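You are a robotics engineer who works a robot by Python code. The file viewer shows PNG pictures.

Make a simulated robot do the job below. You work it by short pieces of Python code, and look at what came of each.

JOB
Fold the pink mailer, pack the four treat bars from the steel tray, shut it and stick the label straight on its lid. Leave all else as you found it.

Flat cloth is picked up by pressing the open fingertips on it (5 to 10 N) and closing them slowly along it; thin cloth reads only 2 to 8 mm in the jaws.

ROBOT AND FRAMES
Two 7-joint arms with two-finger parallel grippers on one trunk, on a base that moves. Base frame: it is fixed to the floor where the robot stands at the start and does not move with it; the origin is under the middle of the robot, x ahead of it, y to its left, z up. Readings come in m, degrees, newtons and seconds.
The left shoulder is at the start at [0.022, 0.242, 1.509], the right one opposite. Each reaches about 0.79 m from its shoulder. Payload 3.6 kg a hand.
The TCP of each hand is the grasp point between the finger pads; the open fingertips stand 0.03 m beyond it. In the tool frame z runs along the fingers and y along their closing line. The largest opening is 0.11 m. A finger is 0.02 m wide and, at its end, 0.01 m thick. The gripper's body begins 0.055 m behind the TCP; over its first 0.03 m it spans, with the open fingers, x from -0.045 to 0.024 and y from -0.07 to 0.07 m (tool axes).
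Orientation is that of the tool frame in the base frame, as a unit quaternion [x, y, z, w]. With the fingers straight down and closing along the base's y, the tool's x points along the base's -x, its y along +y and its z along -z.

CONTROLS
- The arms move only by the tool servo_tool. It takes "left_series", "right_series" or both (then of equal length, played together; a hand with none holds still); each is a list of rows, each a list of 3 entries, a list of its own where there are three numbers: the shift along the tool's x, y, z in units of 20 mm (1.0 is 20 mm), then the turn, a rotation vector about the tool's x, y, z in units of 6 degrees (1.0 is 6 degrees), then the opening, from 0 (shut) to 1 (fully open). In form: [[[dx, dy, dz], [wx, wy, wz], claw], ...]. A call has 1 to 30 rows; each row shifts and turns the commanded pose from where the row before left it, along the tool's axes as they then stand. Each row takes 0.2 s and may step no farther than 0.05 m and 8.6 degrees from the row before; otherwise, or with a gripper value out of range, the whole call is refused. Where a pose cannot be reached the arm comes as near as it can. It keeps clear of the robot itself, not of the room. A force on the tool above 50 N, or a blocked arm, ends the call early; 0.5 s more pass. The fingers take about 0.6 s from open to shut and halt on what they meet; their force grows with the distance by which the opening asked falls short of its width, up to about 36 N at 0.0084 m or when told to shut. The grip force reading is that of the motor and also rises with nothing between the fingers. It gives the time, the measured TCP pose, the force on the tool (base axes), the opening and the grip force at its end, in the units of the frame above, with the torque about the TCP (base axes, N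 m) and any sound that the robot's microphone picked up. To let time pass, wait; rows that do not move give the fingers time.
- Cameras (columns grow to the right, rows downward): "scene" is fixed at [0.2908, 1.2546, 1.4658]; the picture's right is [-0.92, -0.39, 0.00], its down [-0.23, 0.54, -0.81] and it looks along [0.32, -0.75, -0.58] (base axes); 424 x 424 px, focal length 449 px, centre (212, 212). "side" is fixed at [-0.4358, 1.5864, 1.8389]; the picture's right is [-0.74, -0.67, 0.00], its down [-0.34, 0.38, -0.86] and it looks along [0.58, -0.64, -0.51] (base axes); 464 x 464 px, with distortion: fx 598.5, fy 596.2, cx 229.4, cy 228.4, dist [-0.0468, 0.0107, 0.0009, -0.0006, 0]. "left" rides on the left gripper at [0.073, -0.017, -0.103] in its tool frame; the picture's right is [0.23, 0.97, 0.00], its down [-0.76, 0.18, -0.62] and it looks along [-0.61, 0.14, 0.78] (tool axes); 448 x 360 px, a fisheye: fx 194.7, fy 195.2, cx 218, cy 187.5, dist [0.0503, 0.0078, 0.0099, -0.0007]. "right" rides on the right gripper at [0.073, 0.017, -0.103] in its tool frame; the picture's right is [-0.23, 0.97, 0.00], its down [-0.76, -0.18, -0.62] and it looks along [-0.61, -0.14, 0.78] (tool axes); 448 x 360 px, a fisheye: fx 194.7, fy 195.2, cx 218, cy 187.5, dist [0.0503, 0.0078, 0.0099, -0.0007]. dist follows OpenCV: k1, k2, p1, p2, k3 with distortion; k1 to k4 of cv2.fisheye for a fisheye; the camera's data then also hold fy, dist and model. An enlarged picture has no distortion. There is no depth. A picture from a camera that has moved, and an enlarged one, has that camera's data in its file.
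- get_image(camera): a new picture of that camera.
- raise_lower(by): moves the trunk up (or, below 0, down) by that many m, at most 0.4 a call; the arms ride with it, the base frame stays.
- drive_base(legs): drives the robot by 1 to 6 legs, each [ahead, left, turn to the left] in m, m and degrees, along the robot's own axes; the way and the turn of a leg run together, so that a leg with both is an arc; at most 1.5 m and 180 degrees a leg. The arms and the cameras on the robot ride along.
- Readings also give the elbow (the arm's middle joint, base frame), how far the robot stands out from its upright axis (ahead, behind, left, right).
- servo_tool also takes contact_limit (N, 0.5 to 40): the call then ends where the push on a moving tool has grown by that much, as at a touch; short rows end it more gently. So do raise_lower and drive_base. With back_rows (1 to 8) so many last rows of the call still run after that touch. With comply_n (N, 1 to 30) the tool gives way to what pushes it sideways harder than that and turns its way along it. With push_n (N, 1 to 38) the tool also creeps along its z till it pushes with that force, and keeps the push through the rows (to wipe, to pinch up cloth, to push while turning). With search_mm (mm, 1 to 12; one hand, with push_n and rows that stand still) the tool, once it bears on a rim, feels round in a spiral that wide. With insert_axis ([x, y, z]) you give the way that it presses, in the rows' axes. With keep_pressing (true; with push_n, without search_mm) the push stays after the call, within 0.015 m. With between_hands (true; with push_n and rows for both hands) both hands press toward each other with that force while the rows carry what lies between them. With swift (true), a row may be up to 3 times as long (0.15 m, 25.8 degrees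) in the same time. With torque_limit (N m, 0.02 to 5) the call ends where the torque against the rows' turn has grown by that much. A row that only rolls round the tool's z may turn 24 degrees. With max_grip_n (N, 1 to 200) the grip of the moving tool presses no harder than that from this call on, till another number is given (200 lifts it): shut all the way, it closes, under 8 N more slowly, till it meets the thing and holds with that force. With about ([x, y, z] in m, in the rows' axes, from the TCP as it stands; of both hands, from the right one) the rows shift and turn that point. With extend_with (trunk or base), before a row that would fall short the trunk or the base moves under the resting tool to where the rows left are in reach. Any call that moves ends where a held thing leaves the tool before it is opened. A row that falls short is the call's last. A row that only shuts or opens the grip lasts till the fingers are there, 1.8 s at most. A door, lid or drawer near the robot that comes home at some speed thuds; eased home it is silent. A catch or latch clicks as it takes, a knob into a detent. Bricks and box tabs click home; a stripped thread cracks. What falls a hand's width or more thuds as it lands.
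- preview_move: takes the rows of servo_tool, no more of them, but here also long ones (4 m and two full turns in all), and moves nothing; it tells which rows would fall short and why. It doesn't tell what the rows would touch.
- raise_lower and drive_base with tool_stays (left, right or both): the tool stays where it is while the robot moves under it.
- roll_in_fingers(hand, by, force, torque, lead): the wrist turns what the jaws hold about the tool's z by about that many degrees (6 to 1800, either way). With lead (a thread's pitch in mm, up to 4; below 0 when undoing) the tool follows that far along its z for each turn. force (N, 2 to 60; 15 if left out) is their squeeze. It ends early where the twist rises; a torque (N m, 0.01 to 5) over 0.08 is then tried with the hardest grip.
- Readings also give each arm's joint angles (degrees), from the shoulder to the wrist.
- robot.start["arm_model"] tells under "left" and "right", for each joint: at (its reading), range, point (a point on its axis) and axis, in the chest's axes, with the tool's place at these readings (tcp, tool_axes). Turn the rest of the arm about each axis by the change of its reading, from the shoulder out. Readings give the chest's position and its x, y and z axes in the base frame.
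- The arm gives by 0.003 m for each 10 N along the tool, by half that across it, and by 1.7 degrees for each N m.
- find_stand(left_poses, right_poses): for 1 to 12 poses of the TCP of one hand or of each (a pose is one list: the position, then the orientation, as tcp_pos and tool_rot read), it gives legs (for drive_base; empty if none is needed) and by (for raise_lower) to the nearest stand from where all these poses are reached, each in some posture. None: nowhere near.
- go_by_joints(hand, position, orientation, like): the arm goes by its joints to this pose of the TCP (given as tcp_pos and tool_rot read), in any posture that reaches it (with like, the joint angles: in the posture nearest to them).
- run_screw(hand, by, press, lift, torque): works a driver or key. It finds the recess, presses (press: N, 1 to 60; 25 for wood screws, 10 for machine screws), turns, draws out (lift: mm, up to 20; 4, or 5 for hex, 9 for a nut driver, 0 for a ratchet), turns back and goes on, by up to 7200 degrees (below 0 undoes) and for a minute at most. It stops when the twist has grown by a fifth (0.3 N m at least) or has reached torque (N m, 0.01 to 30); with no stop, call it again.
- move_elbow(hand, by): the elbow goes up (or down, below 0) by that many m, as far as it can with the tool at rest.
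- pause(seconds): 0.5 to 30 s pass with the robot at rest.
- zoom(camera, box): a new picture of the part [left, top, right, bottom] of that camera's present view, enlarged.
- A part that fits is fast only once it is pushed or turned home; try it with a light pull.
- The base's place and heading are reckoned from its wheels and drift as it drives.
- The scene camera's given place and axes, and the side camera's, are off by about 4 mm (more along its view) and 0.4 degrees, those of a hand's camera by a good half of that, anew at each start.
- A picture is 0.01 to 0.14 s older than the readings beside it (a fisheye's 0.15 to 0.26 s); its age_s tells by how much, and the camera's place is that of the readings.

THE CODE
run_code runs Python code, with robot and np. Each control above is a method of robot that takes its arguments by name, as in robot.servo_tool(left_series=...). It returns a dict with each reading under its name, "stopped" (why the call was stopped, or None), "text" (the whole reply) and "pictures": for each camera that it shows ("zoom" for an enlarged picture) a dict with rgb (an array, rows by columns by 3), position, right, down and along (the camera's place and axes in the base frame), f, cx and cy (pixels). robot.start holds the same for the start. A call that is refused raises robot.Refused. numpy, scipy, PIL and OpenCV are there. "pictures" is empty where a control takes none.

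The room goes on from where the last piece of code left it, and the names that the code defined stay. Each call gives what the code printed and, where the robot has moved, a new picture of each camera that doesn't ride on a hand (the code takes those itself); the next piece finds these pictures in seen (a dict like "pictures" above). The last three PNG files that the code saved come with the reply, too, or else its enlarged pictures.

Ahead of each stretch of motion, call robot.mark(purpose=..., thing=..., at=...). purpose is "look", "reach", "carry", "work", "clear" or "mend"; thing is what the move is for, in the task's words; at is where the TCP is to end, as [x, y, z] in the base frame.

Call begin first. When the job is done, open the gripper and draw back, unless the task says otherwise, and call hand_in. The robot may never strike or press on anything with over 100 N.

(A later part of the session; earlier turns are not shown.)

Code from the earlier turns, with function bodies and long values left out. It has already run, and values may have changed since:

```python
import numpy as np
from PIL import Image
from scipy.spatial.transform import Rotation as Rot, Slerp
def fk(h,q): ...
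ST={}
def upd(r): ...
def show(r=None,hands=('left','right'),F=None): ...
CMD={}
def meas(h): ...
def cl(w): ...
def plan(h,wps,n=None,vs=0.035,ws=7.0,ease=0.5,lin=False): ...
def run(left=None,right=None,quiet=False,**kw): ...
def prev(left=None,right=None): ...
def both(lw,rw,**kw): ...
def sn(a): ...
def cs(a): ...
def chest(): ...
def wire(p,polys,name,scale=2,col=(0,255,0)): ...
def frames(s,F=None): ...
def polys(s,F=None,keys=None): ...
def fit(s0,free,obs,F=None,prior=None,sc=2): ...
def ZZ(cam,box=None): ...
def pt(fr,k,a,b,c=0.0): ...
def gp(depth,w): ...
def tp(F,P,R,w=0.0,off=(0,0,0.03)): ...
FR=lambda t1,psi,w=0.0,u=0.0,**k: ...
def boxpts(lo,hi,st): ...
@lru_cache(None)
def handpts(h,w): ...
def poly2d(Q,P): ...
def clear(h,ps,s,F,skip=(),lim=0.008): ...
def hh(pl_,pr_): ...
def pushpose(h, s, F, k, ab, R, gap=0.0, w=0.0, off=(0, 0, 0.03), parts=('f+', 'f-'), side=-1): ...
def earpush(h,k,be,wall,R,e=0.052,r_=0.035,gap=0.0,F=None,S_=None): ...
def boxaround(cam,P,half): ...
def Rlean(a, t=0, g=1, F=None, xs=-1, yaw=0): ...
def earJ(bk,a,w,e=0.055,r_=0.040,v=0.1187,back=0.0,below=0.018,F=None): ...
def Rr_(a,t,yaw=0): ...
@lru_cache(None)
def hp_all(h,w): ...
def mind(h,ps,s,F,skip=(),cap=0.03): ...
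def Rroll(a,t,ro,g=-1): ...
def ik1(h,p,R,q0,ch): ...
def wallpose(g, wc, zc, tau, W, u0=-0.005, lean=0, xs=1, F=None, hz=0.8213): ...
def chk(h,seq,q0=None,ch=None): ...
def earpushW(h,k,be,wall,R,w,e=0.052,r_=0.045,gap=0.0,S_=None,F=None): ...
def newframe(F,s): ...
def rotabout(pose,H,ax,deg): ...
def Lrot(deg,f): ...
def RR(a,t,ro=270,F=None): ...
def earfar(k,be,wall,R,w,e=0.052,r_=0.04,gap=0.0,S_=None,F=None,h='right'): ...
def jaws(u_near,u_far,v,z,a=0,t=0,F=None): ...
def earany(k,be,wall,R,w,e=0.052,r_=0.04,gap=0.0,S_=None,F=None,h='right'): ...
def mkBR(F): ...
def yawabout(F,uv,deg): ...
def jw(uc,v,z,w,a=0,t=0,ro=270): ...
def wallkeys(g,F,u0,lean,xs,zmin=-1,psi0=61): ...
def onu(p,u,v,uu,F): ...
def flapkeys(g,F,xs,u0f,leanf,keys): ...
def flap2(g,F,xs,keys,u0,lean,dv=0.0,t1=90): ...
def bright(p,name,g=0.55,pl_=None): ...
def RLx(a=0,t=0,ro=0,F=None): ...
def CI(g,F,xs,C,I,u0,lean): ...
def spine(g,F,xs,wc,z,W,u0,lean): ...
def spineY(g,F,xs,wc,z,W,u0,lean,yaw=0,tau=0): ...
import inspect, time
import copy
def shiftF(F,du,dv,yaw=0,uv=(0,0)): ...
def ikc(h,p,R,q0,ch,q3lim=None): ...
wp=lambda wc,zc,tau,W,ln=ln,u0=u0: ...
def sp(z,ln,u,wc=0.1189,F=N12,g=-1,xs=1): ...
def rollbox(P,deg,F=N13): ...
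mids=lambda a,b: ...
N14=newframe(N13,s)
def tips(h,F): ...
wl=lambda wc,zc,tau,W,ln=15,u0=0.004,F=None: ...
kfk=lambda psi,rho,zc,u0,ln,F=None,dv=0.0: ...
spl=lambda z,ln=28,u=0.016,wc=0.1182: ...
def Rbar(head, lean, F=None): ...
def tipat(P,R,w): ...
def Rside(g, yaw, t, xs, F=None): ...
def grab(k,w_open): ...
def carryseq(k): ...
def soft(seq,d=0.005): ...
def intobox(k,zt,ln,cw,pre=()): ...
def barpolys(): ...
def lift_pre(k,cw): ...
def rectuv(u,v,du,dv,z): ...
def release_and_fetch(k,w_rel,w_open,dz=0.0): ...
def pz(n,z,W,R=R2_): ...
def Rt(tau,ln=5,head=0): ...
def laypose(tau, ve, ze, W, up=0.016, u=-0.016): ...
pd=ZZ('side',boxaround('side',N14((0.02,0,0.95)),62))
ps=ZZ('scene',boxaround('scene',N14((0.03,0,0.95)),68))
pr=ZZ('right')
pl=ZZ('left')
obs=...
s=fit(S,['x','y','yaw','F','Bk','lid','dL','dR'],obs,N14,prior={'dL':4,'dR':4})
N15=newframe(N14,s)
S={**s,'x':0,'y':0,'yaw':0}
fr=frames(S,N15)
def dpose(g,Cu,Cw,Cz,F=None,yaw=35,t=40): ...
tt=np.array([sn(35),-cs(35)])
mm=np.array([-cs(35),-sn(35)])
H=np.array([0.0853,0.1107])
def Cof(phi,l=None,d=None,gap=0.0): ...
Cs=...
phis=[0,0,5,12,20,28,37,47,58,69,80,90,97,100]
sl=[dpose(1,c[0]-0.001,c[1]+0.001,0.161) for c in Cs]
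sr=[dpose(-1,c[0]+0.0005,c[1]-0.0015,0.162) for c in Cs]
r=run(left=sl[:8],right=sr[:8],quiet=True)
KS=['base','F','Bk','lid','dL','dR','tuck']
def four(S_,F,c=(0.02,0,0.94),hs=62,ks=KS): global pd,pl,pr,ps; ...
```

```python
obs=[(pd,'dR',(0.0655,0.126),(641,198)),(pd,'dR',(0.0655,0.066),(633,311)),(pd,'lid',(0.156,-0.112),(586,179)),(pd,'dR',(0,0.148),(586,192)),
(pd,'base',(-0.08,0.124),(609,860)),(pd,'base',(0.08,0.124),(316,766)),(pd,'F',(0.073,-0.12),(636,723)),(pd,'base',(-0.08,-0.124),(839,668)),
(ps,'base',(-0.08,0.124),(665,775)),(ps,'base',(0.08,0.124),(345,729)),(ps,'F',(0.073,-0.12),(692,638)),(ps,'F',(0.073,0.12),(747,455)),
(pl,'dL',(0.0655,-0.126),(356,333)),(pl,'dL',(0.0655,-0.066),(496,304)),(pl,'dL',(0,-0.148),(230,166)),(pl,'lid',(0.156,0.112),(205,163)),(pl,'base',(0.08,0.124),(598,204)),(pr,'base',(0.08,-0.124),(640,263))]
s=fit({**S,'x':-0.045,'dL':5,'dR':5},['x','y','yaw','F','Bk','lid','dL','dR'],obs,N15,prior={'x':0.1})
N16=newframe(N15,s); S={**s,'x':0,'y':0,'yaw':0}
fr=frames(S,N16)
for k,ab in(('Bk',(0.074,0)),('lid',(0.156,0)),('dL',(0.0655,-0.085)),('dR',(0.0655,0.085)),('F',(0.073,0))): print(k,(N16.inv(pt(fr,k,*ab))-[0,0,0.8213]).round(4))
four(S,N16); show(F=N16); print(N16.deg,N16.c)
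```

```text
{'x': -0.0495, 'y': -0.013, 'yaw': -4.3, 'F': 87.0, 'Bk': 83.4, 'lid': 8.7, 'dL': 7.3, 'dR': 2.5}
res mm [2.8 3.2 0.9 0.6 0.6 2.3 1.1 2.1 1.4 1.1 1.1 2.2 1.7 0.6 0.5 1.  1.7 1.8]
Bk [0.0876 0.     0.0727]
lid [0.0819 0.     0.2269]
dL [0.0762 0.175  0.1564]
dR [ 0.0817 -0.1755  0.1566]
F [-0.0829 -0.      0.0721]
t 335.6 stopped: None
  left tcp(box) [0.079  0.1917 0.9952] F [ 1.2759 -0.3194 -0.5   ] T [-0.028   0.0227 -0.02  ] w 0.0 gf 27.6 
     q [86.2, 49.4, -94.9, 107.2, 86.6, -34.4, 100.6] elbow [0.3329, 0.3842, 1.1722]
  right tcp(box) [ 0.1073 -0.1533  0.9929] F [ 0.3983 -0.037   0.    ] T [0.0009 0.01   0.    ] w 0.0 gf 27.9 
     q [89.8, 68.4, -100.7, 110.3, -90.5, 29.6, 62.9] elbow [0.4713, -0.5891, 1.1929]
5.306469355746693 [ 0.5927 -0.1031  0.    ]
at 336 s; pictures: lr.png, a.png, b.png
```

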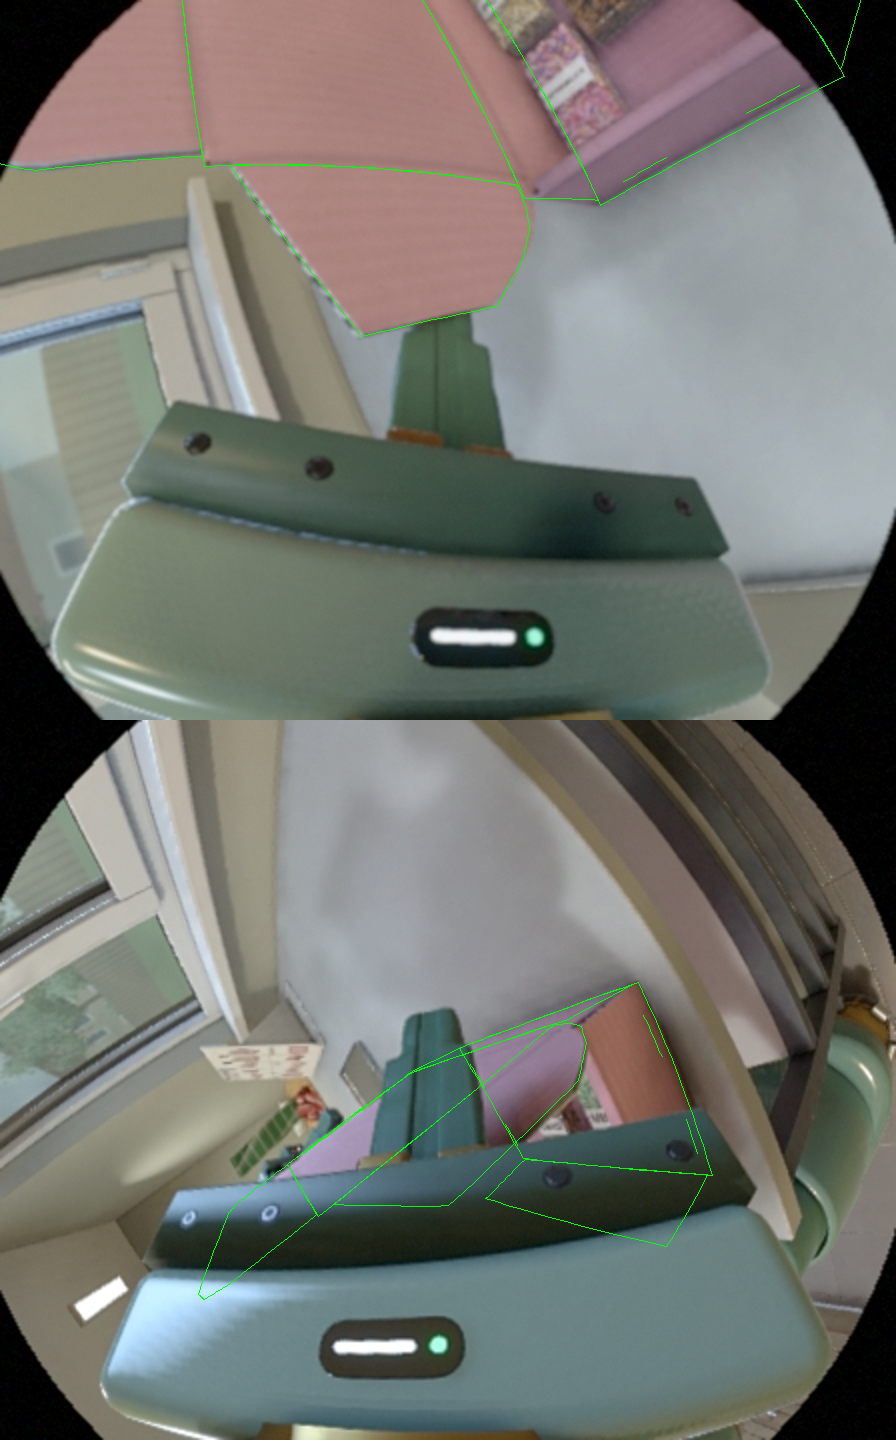

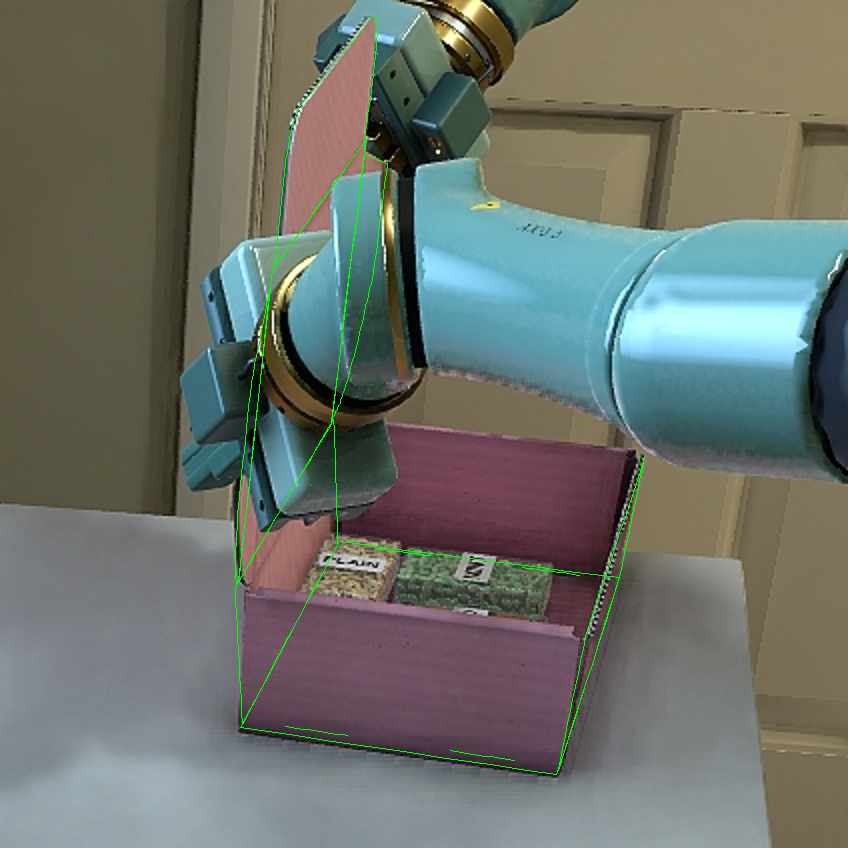

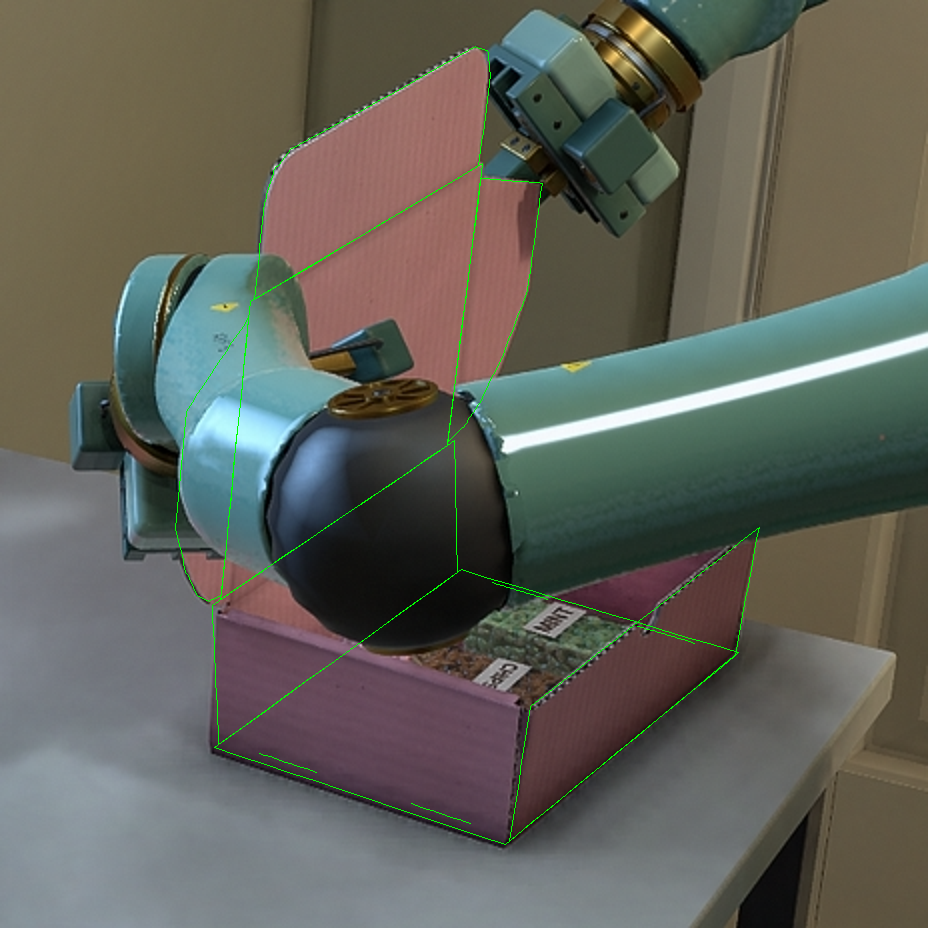

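```python
S.update(Bk=86.5,lid=5.0)
def dpinch(g,F,St,W,beta=72,d=0.04,s=0.10,back=0.0):
    fr=frames(St,F); T=fr['dL' if g>0 else 'dR']; ed=T[:3,0]; es=fr['lid'][:3,0]
    P=T[:3,3]+d*ed+s*es; z=-(cs(beta)*ed+sn(beta)*es); x=sn(beta)*ed-cs(beta)*es
    R=Rot.from_matrix(np.stack([x,np.cross(z,x),z],1)); return [P-z*(0.03+back),R,cl(W)]
def interpF(Fa,Fb,t):
    G_=copy.copy(Fa); G_.c=Fa.c*(1-t)+Fb.c*t; G_.deg=Fa.deg*(1-t)+Fb.deg*t; G_.R=Rot.from_euler('z',G_.deg,degrees=True).as_matrix(); return G_
ch=chest()
for du,dv in((0.0,0.02),(0.03,0.04)):
  N17=shiftF(N14,du,dv,12-N14.deg); print('target',du,dv)
  for h,g in(('left',1),('right',-1)):
    keys=[dpinch(g,N16,S,0.04,back=0.05),dpinch(g,N16,S,0)]+[dpinch(g,interpF(N16,N17,min(1,p_/97)),{**S,'dL':p_,'dR':p_},0) for p_ in(30,60,97)]+[dpinch(g,N17,{**S,'dL':97,'dR':97,'lid':l_},0) for l_ in(25,40,52)]
    q0=[85,50,-95,105,105,-70,10] if h=='left' else [85,55,-95,105,105,-70,-10]
    print(h); [print('   ',x) for x in chk(h,keys,q0=q0)]
```

```text
target 0.0 0.02
left
    ([100, 32, -89, 91, 128, -91, -5], 0.0, 36)
    ([95, 30, -90, 90, 122, -86, -6], 0.0, 42)
    ([97, 34, -94, 99, 111, -80, 23], 0.0, 45)
    ([102, 32, -99, 106, 101, -81, 67], 0.0, 38)
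    ([109, 20, -108, 101, 104, -87, 115], 0.0, 39)
    ([105, 21, -113, 121, 76, -97, 145], 0.0, 23)
    ([97, 18, -120, 126, 62, -116, 167], 0.0, 5)
    ([80, 19, -118, 124, 47, -133, 172], 0.0, 0)
right
    ([102, 60, -91, 105, 130, -92, -8], 0.0, 34)
    ([97, 58, -92, 105, 123, -85, -10], 0.0, 39)
    ([98, 57, -95, 112, 111, -80, 23], 0.0, 32)
    ([101, 50, -99, 115, 101, -82, 65], 0.0, 29)
    ([107, 35, -106, 109, 101, -89, 111], 0.0, 35)
    ([100, 38, -109, 128, 71, -98, 138], 0.0, 16)
    ([89, 37, -115, 134, 50, -114, 155], 0.0, 10)
    ([79, 34, -120, 132, 34, -125, 164], 0.0, 8)
target 0.03 0.04
left
    ([100, 32, -89, 91, 128, -91, -5], 0.0, 36)
    ([95, 30, -90, 90, 122, -86, -6], 0.0, 42)
    ([97, 34, -93, 97, 112, -80, 21], 0.0, 47)
    ([101, 32, -99, 102, 103, -80, 62], 0.0, 42)
    ([107, 22, -107, 95, 104, -86, 107], 0.0, 40)
    ([102, 26, -111, 116, 74, -93, 136], 0.0, 28)
    ([94, 24, -116, 123, 55, -109, 155], 0.0, 17)
    ([85, 22, -121, 122, 42, -122, 166], 0.0, 6)
right
    ([102, 60, -91, 105, 130, -92, -8], 0.0, 34)
    ([97, 58, -92, 105, 123, -85, -10], 0.0, 39)
    ([99, 55, -95, 110, 111, -80, 23], 0.0, 34)
    ([102, 46, -99, 110, 101, -81, 63], 0.0, 34)
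    ([107, 29, -106, 99, 103, -88, 107], 0.0, 41)
    ([100, 34, -109, 121, 72, -94, 134], 0.0, 23)
    ([91, 33, -114, 127, 51, -108, 151], 0.0, 17)
    ([82, 31, -118, 125, 36, -120, 162], 0.0, 10)
at 336 s; pictures: none, as the robot has not moved
```

```python
N17=shiftF(N14,0.03,0.04,12-N14.deg)
def fkw(h,q):
    cp,cR=chest(); a,b,_=fk(h,q); return [cp+cR@a,Rot.from_matrix(cR@b),0.0]
tgt=dpinch(-1,N16,S,0.0,back=0.06); tgt[0]=tgt[0]+N16.R@np.array([0,-0.03,0])
qt,res,mg=ik1('right',tgt[0],tgt[1],[100,60,-91,105,130,-92,-8],chest()); print(qt.round(0),res)
for off in((0.02,-0.05,0.02),(0.02,-0.09,0.03)):
    p0=CMD['right'][0]+N16.R@np.array(off); q0,res,mg=ik1('right',p0,CMD['right'][1],ST['right_joint angles'],chest()); print(off,q0.round(0))
    for t in np.linspace(0,1,11):
        P=fkw('right',q0*(1-t)+qt*t); e=tgt[0]-p0; dev=np.linalg.norm(P[0]-(p0+e*np.clip((P[0]-p0)@e/(e@e),0,1)))
        print('  ',round(t,1),N16.inv(P[0]).round(3),round(dev,3),mind('right',P,S,N16,cap=0.08))
```

```text
[103.  64. -90. 104. 133. -96. -11.] 5.488015065424336e-06
(0.02, -0.05, 0.02) [ 89.  72. -96. 104. -78.  38.  44.]
   0.0 [ 0.126 -0.2    1.015] 0.0 (0.04267633196873725, 'dR')
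   0.1 [ 0.149 -0.175  1.069] 0.059 (0.0552459810046451, 'dR')
   0.2 [ 0.177 -0.171  1.118] 0.109 (0.07248909685298933, 'dR')
   0.3 [ 0.205 -0.185  1.152] 0.148 (0.08, None)
   0.4 [ 0.228 -0.208  1.165] 0.173 (0.08, None)
   0.5 [ 0.24  -0.232  1.158] 0.18 (0.08, None)
   0.6 [ 0.237 -0.247  1.136] 0.168 (0.08, None)
   0.7 [ 0.216 -0.251  1.108] 0.137 (0.08, None)
   0.8 [ 0.18  -0.242  1.085] 0.094 (0.08, None)
   0.9 [ 0.131 -0.226  1.074] 0.045 (0.06907210776968106, 'dR')
   1.0 [ 0.076 -0.209  1.08 ] 0.0 (0.040297469484912724, 'dR')
(0.02, -0.09, 0.03) [ 89.  76. -94. 102. -72.  43.  33.]
   0.0 [ 0.126 -0.24   1.025] 0.0 (0.0635618566547101, 'dR')
   0.1 [ 0.153 -0.213  1.079] 0.059 (0.08, None)
   0.2 [ 0.182 -0.206  1.127] 0.112 (0.08, None)
   0.3 [ 0.21  -0.217  1.16 ] 0.153 (0.08, None)
   0.4 [ 0.232 -0.236  1.172] 0.177 (0.08, None)
   0.5 [ 0.243 -0.254  1.163] 0.181 (0.08, None)
   0.6 [ 0.238 -0.263  1.14 ] 0.163 (0.08, None)
   0.7 [ 0.217 -0.26   1.112] 0.128 (0.08, None)
   0.8 [ 0.18  -0.247  1.088] 0.083 (0.08, None)
   0.9 [ 0.131 -0.228  1.076] 0.038 (0.07076721382059413, 'dR')
   1.0 [ 0.076 -0.209  1.08 ] 0.0 (0.040297469484912724, 'dR')
at 336 s; pictures: none, as the robot has not moved
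```

```python
preL=dpinch(1,N16,S,0.04,back=0.055); p,R,_=CMD['left']; sl_=Slerp([0,1],Rot.concatenate([R,preL[1]]))
w=[[p+N16.R@np.array([0.012,0.022,0.012]),sl_(0.04),0.0],[p+N16.R@np.array([0.012,0.035,0.05]),sl_(0.45),cl(0.015)],preL]
sl=plan('left',w,vs=0.02,ws=7); p,R,_=CMD['right']; sr=plan('right',[[p+N16.R@np.array([0.02,-0.06,0.025]),R,0.0]],vs=0.016)
print(len(sl),[(round(mind('left',x,S,N16)[0]*1000)) for x in sl],[(round(mind('right',x,S,N16)[0]*1000)) for x in sr]); prev(left=sl,right=sr); print(chk('left',sl[::4]))
```

```text
22 [14, 24, 27, 27, 27, 26, 26, 26, 25, 26, 27, 28, 27, 27, 27, 27, 27, 28, 29, 29, 30, 30] [6, 14, 24, 30, 30, 30]
preview left 22 every row is in reach
preview right 6 every row is in reach
[([86, 50, -94, 105, 93, -35, 93], 0.0, 39), ([85, 50, -87, 100, 112, -47, 65], 0.0, 44), ([86, 47, -82, 93, 125, -64, 40], 0.0, 39), ([90, 42, -81, 89, 130, -80, 21], 0.0, 34), ([93, 37, -81, 88, 130, -91, 8], 0.0, 34), ([96, 33, -82, 90, 128, -97, -1], 0.0, 36)]
at 336 s; pictures: scene, side
```

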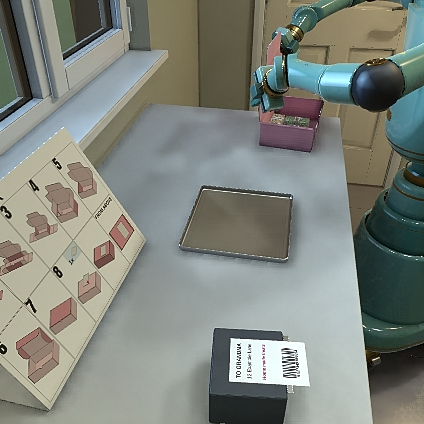

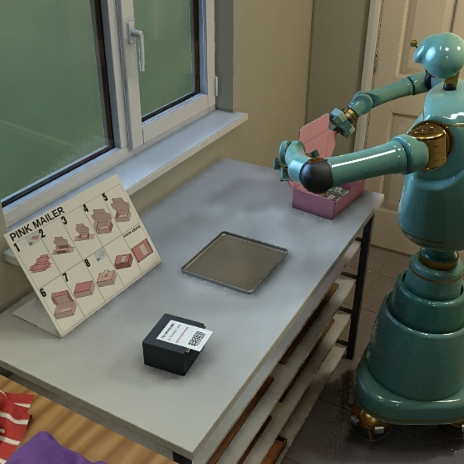

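```python
robot.mark(purpose='mend',thing='lid dust flaps of the pink mailer',at=[float(x) for x in preL[0]])
r=run(left=sl,right=sr,quiet=True); show(F=N16)
if not r['stopped']:
    robot.mark(purpose='reach',thing='right dust flap of the pink mailer',at=[float(x) for x in tgt[0]])
    try:
        r=robot.go_by_joints(hand='right',position=[float(x) for x in tgt[0]],orientation=[float(x) for x in tgt[1].as_quat()],like=[float(x) for x in qt]); upd(r); print(r['text'][-300:]); CMD['right']=[tgt[0],tgt[1],0.0]; show(F=N16)
        print((meas('right')[0]-tgt[0])@N16.R,np.degrees((tgt[1].inv()*meas('right')[1]).as_rotvec()))
    except robot.Refused as e: print('refused',e)
four(S,N16)
```

```text
t 340.9 stopped: None
  left tcp(box) [0.0705 0.1769 1.0744] F [1.042  0.4054 1.    ] T [ 0.01   -0.0009 -0.05  ] w 0.0445 gf 0.0 
     q [97.0, 32.0, -83.2, 90.6, 128.0, -96.6, -2.7] elbow [0.4104, 0.3213, 1.2209]
  right tcp(box) [ 0.1264 -0.2117  1.0201] F [ 0.6785 -0.2639 -0.3   ] T [ 0.009  -0.0109  0.02  ] w 0.0 gf 27.5 
     q [89.3, 73.4, -94.9, 103.6, -75.4, 39.6, 40.7] elbow [0.4494, -0.6066, 1.1998]
285]
trunk travel left (down, up): [-0.333, 0.43]
robot x, y, heading: [0.1585, -0.1265, 12.9]
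stands out: [0.576, 0.291, 0.451, 0.576]
chest position: [0.2009, -0.117, 1.2206]
chest axes: [[0.9687, 0.2184, -0.1182], [-0.22, 0.9755, 0.0], [0.1153, 0.026, 0.993]]
stops so far: 1, the hardest at 100 N
t 345.3 stopped: None
  left tcp(box) [0.0713 0.1768 1.0755] F [-0.5185 -1.2574 -0.3   ] T [-0.0199  0.0018  0.02  ] w 0.0396 gf 0.1 
     q [96.7, 32.1, -83.2, 90.6, 127.8, -96.5, -2.8] elbow [0.4083, 0.3189, 1.2235]
  right tcp(box) [ 0.0745 -0.2076  1.0811] F [ 0.6159  0.1437 -0.3   ] T [-0.0028 -0.0299  0.01  ] w 0.0 gf 28.3 
     q [100.2, 64.0, -86.9, 104.5, 132.8, -96.9, -10.7] elbow [0.4875, -0.5727, 1.2285]
[-0.0013  0.0009  0.0013] [-0.0649  0.028  -0.0213]
at 345 s; pictures: scene, side, lr.png, a.png, b.png
```

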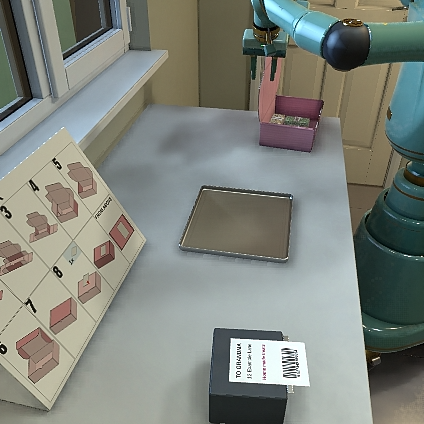

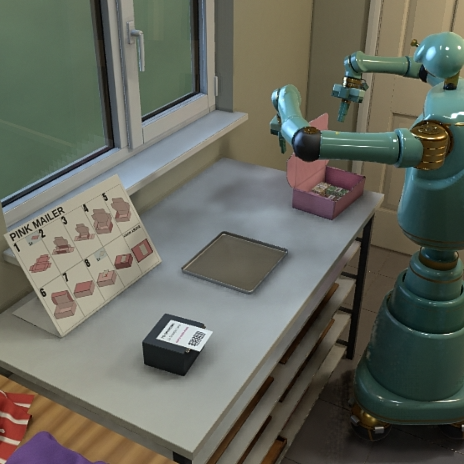

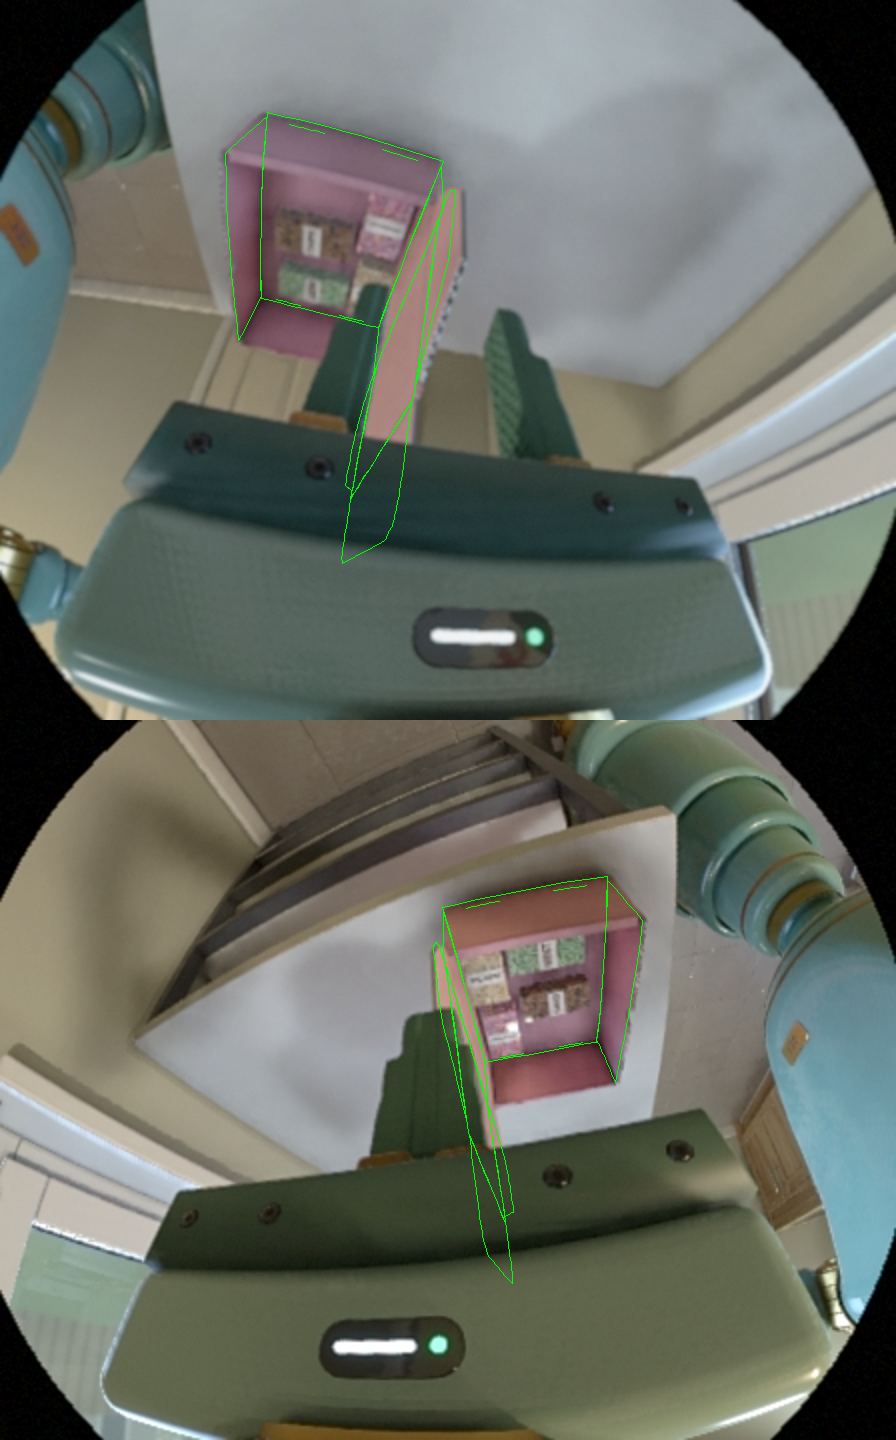

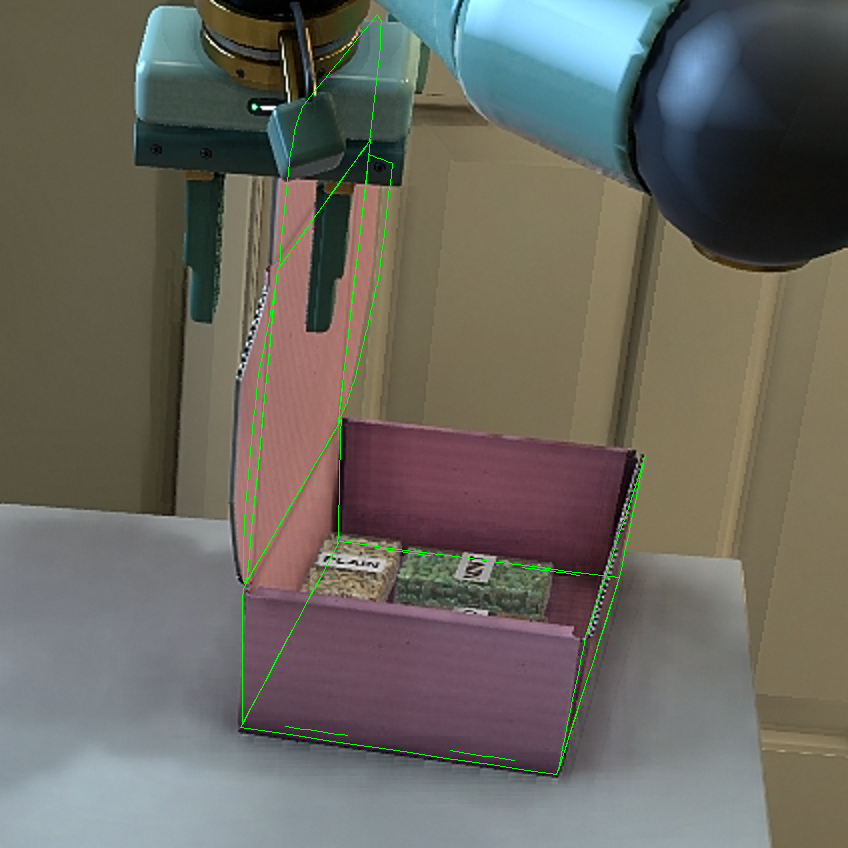

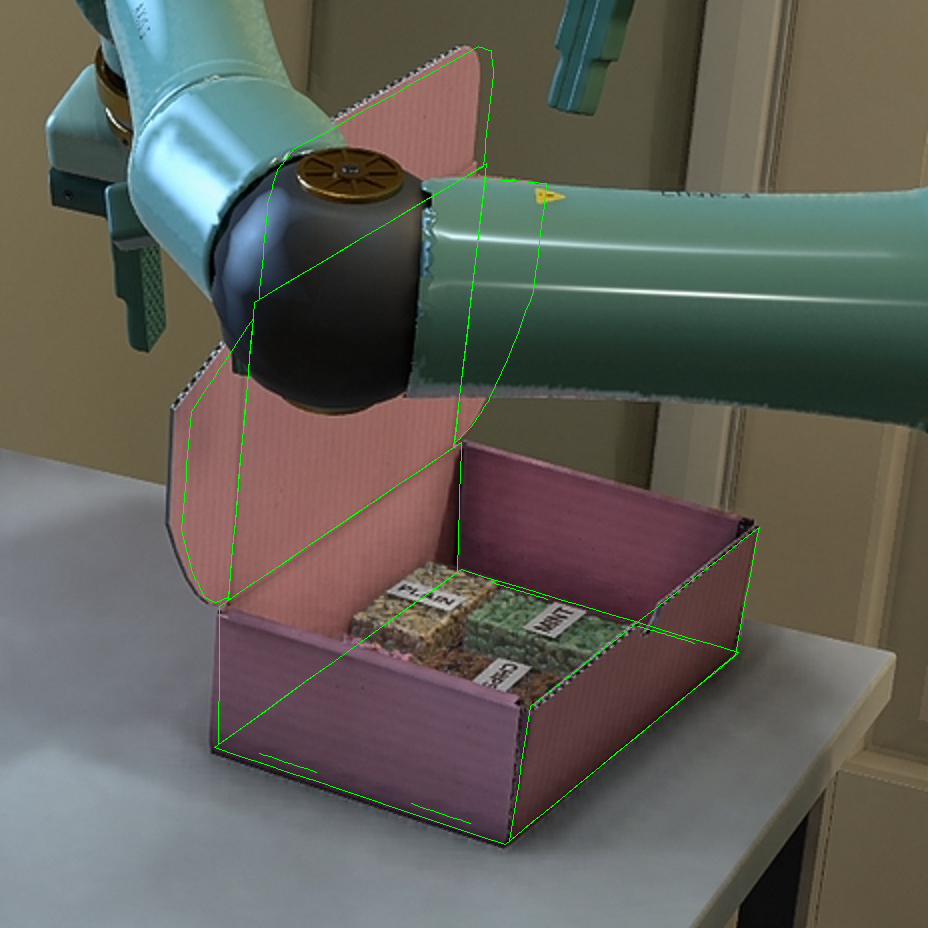

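```python
obs=[(pd,'dL',(0.0655,-0.126),(173,407)),(pd,'dL',(0.0655,-0.066),(169,524)),(pd,'lid',(0.156,-0.112),(477,163)),(pd,'tuck',(0.068,-0.088),(464,44)),
(pd,'base',(-0.08,0.124),(507,845)),(pd,'base',(0.08,0.124),(213,749)),(pd,'F',(0.073,-0.12),(529,708)),(pd,'base',(-0.08,-0.124),(738,654)),(pd,'Bk',(0.074,0.12),(220,604)),
(ps,'base',(-0.08,0.124),(558,774)),(ps,'base',(0.08,0.124),(240,728)),(ps,'F',(0.073,-0.12),(587,636)),(ps,'F',(0.073,0.12),(643,456)),(ps,'dL',(0.0655,-0.126),(238,376)),(ps,'dL',(0.0655,-0.066),(233,503)),(ps,'lid',(0.156,0.112),(269,266)),(ps,'Bk',(0.074,0.12),(246,586)),
(pl,'dL',(0.0655,-0.126),(464,256)),(pl,'dL',(0.0655,-0.066),(461,190)),(pl,'base',(-0.08,0.124),(268,113)),(pr,'base',(0.08,-0.124),(443,187)),(pr,'base',(-0.08,-0.124),(607,156)),(pr,'dR',(0.0655,0.066),(434,223))]
s=fit(S,['x','y','yaw','F','Bk','lid','dL','dR'],obs,N16,prior={'Bk':2,'dR':3})
N16=newframe(N16,s); S={**s,'x':0,'y':0,'yaw':0}
def foldseq(g,W):
    out=[]; d0=S['dL' if g>0 else 'dR']; n=17
    for i in range(1,n+1):
        t=i/n; t=0.6*t+0.4*(3*t*t-2*t**3); St={**S,'dL':d0+(97-d0)*t,'dR':d0+(97-d0)*t}
        out.append((dpinch(g,interpF(N16,N17,t),St,W),St,interpF(N16,N17,t)))
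    return out
fl_,fr_=foldseq(1,0),foldseq(-1,0)
for i in(0,5,9,13,16): print(round(fl_[i][1]['dL']),clear('left',fl_[i][0],fl_[i][1],fl_[i][2],skip=('dL',),lim=0.02),hh(fl_[i][0],fr_[i][0]))
print(max(np.degrees((a[0][1].inv()*b[0][1]).magnitude()) for a,b in zip(fl_,fl_[1:])),max(np.degrees((a[0][1].inv()*b[0][1]).magnitude()) for a,b in zip(fr_,fr_[1:])))
```

```text
{'x': -0.0003, 'y': 0.0003, 'yaw': 0.1, 'F': 87.3, 'Bk': 87.3, 'lid': 2.1, 'dL': 3.3, 'dR': 4.2}
res mm [1.2 1.  1.  0.5 0.8 1.  1.1 0.9 1.7 0.4 0.4 0.8 0.6 1.9 1.2 1.4 1.2 4.  2.6 2.  1.  0.2 2.4]
7 [] 0.274
34 [] 0.228
60 [] 0.164
84 [] 0.115
97 [] 0.081
7.075124549823914 6.078223289490684
at 345 s; pictures: none, as the robot has not moved
```

```python
gl,gr=dpinch(1,N16,S,0.02),dpinch(-1,N16,S,0.02)
sl,sr=both([dpinch(1,N16,S,0.036,back=0.03),gl],[dpinch(-1,N16,S,0.036,back=0.045),dpinch(-1,N16,S,0.036,back=0.025),gr],vs=0.014,ws=3)
print(len(sl),[(round(mind('left',x,S,N16)[0]*1000)) for x in sl],[(round(mind('right',x,S,N16)[0]*1000)) for x in sr],[round(x[2]*.11,3) for x in sr]); prev(left=sl,right=sr)
```

```text
8 [25, 21, 18, 16, 14, 12, 10, 9] [30, 30, 25, 21, 17, 14, 11, 9] [0.007, 0.016, 0.027, 0.036, 0.036, 0.031, 0.024, 0.02]
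preview left 8 every row is in reach
preview right 8 every row is in reach
at 345 s; pictures: scene, side
```

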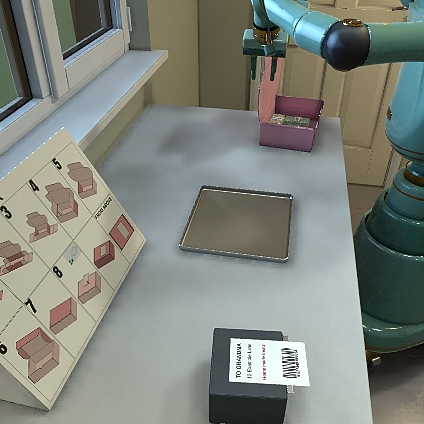

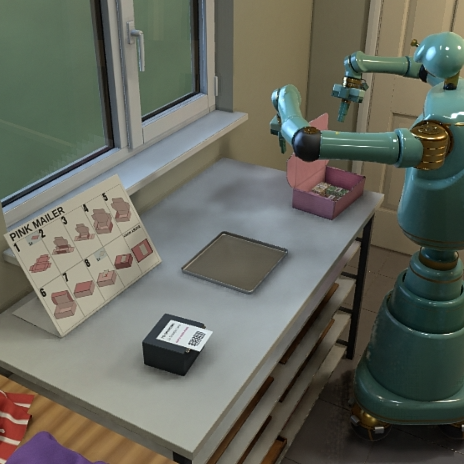

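```python
for s_ in(sl,sr):
    for i,x in enumerate(s_): x[2]=cl(0.036) if i<6 else cl(0.022)
    s_.append([s_[-1][0],s_[-1][1],0.0])
robot.mark(purpose='reach',thing='lid dust flaps of the pink mailer',at=[float(x) for x in gl[0]])
r=run(left=sl,right=sr,quiet=True,max_grip_n=200); show(F=N16); print(r.get('heard'))
for h in('left','right'): print((meas(h)[0]-CMD[h][0])@N16.R)
four(S,N16)
```

```text
t 347.7 stopped: None
  left tcp(box) [0.0813 0.1599 1.0252] F [-1.4258 -1.2716 -0.1   ] T [-0.0323  0.0834 -0.02  ] w 0.0022 gf 36.2 
     q [90.7, 27.4, -83.5, 84.3, 124.6, -94.8, -9.9] elbow [0.4221, 0.2979, 1.1898]
  right tcp(box) [ 0.0798 -0.1589  1.0234] F [-0.4076 -0.062  -0.5   ] T [0.0128 0.0289 0.    ] w 0.0018 gf 35.8 
     q [93.3, 56.7, -88.2, 103.2, 124.4, -88.8, -7.4] elbow [0.5206, -0.5439, 1.2096]
None
[ 0.0001 -0.0001  0.0022]
[-0.0006  0.001   0.0004]
at 348 s; pictures: scene, side, lr.png, a.png, b.png
```

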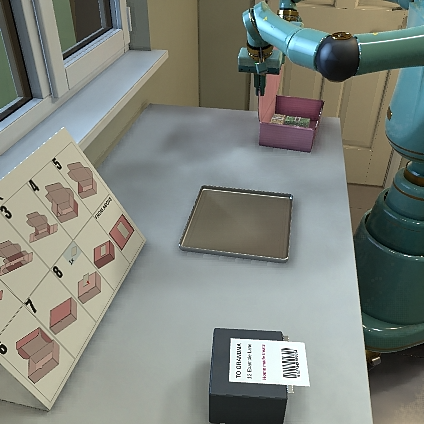

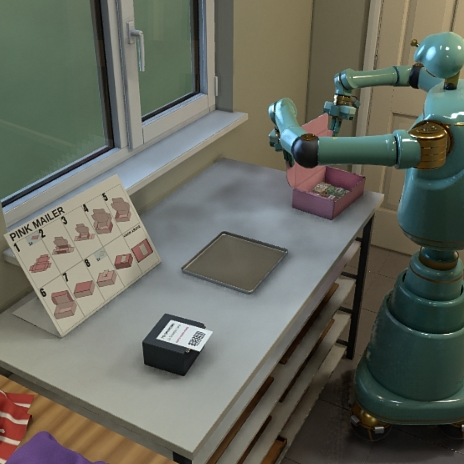

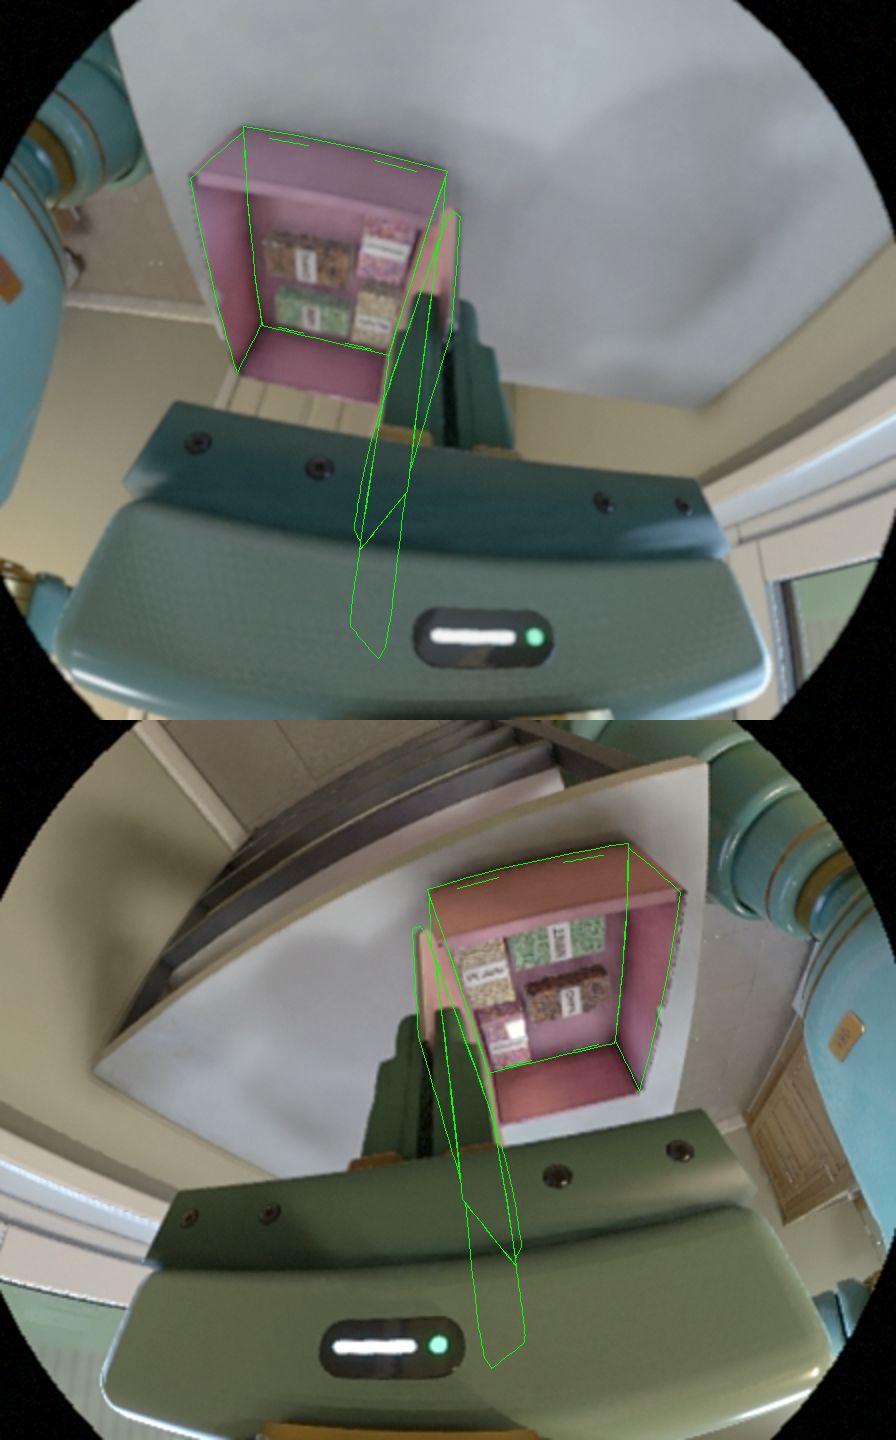

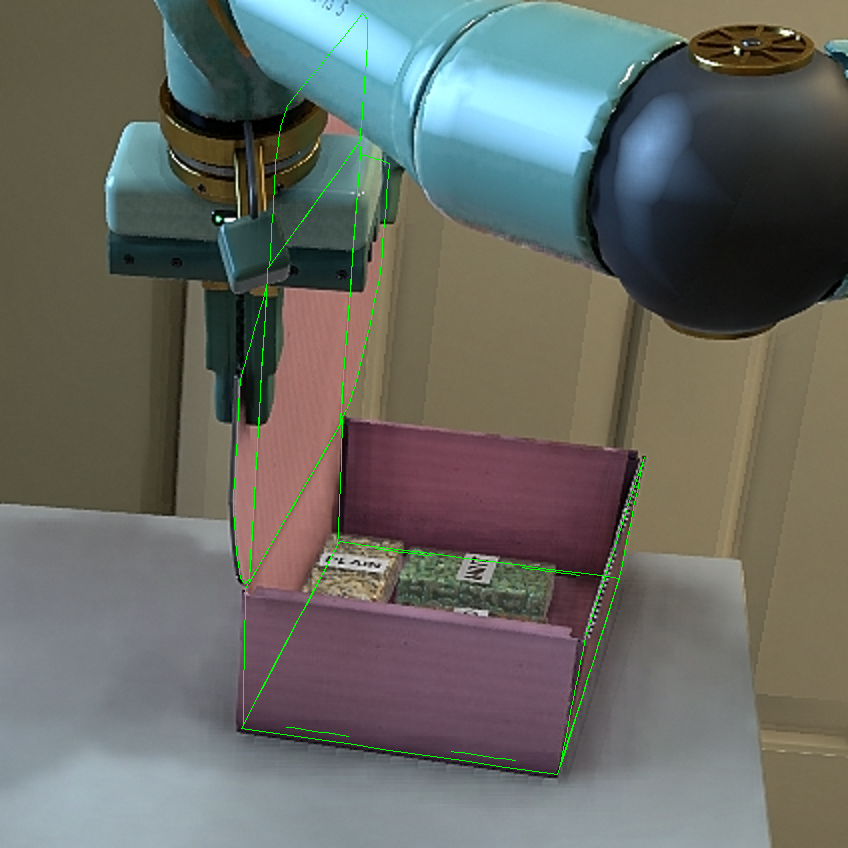

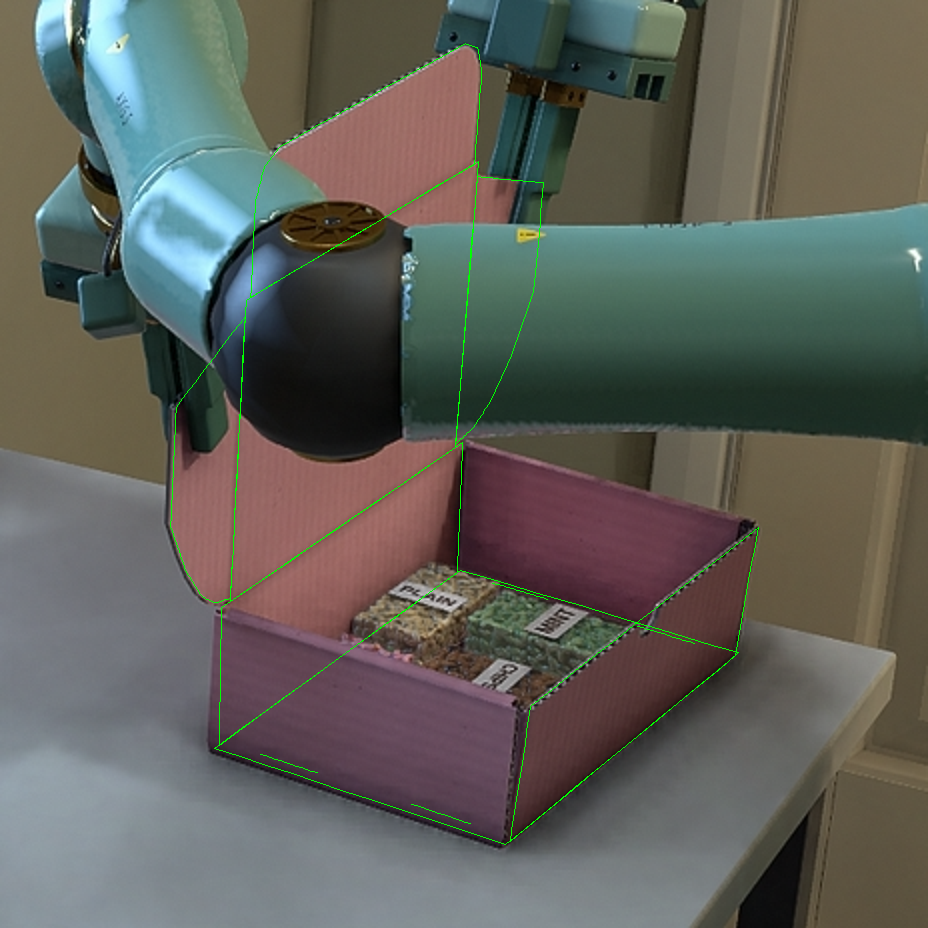

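```python
oz={1:np.array([0,0,0.0017]),-1:np.array([0,0,0.0005])}
sl=[[x[0][0]+oz[1],x[0][1],0.0] for x in fl_]; sr=[[x[0][0]+oz[-1],x[0][1],0.0] for x in fr_]
prev(left=sl,right=sr)
robot.mark(purpose='work',thing='lid dust flaps of the pink mailer',at=[float(x) for x in sl[-1][0]])
r=run(left=sl,right=sr,quiet=True); show(F=N17); print(r.get('heard'))
for h in('left','right'): print((meas(h)[0]-CMD[h][0])@N17.R,np.degrees((CMD[h][1].inv()*meas(h)[1]).as_rotvec()))
S.update(dL=97,dR=97); four(S,N17)
```

```text
preview left 17 every row is in reach
preview right 17 every row is in reach
t 351.5 stopped: None
  left tcp(box) [0.0371 0.1051 1.0242] F [-0.5378  4.2037 -0.9   ] T [ 0.0175 -0.0139  0.13  ] w 0.0022 gf 36.0 
     q [105.9, 21.6, -104.3, 92.0, 107.2, -89.5, 105.3] elbow [0.4373, 0.2754, 1.2598]
  right tcp(box) [ 0.0379 -0.1063  1.0241] F [-0.7608 -4.5411 -0.9   ] T [-0.0177  0.1571 -0.12  ] w 0.0018 gf 35.3 
     q [106.2, 28.6, -104.7, 96.5, 106.3, -89.4, 104.6] elbow [0.5796, -0.4061, 1.2558]
None
[ 0.002   0.0003 -0.001 ] [-0.2236  0.069  -0.3028]
[ 0.0028 -0.0016  0.0001] [0.2684 0.1099 0.3345]
at 351 s; pictures: scene, side, lr.png, a.png, b.png
```

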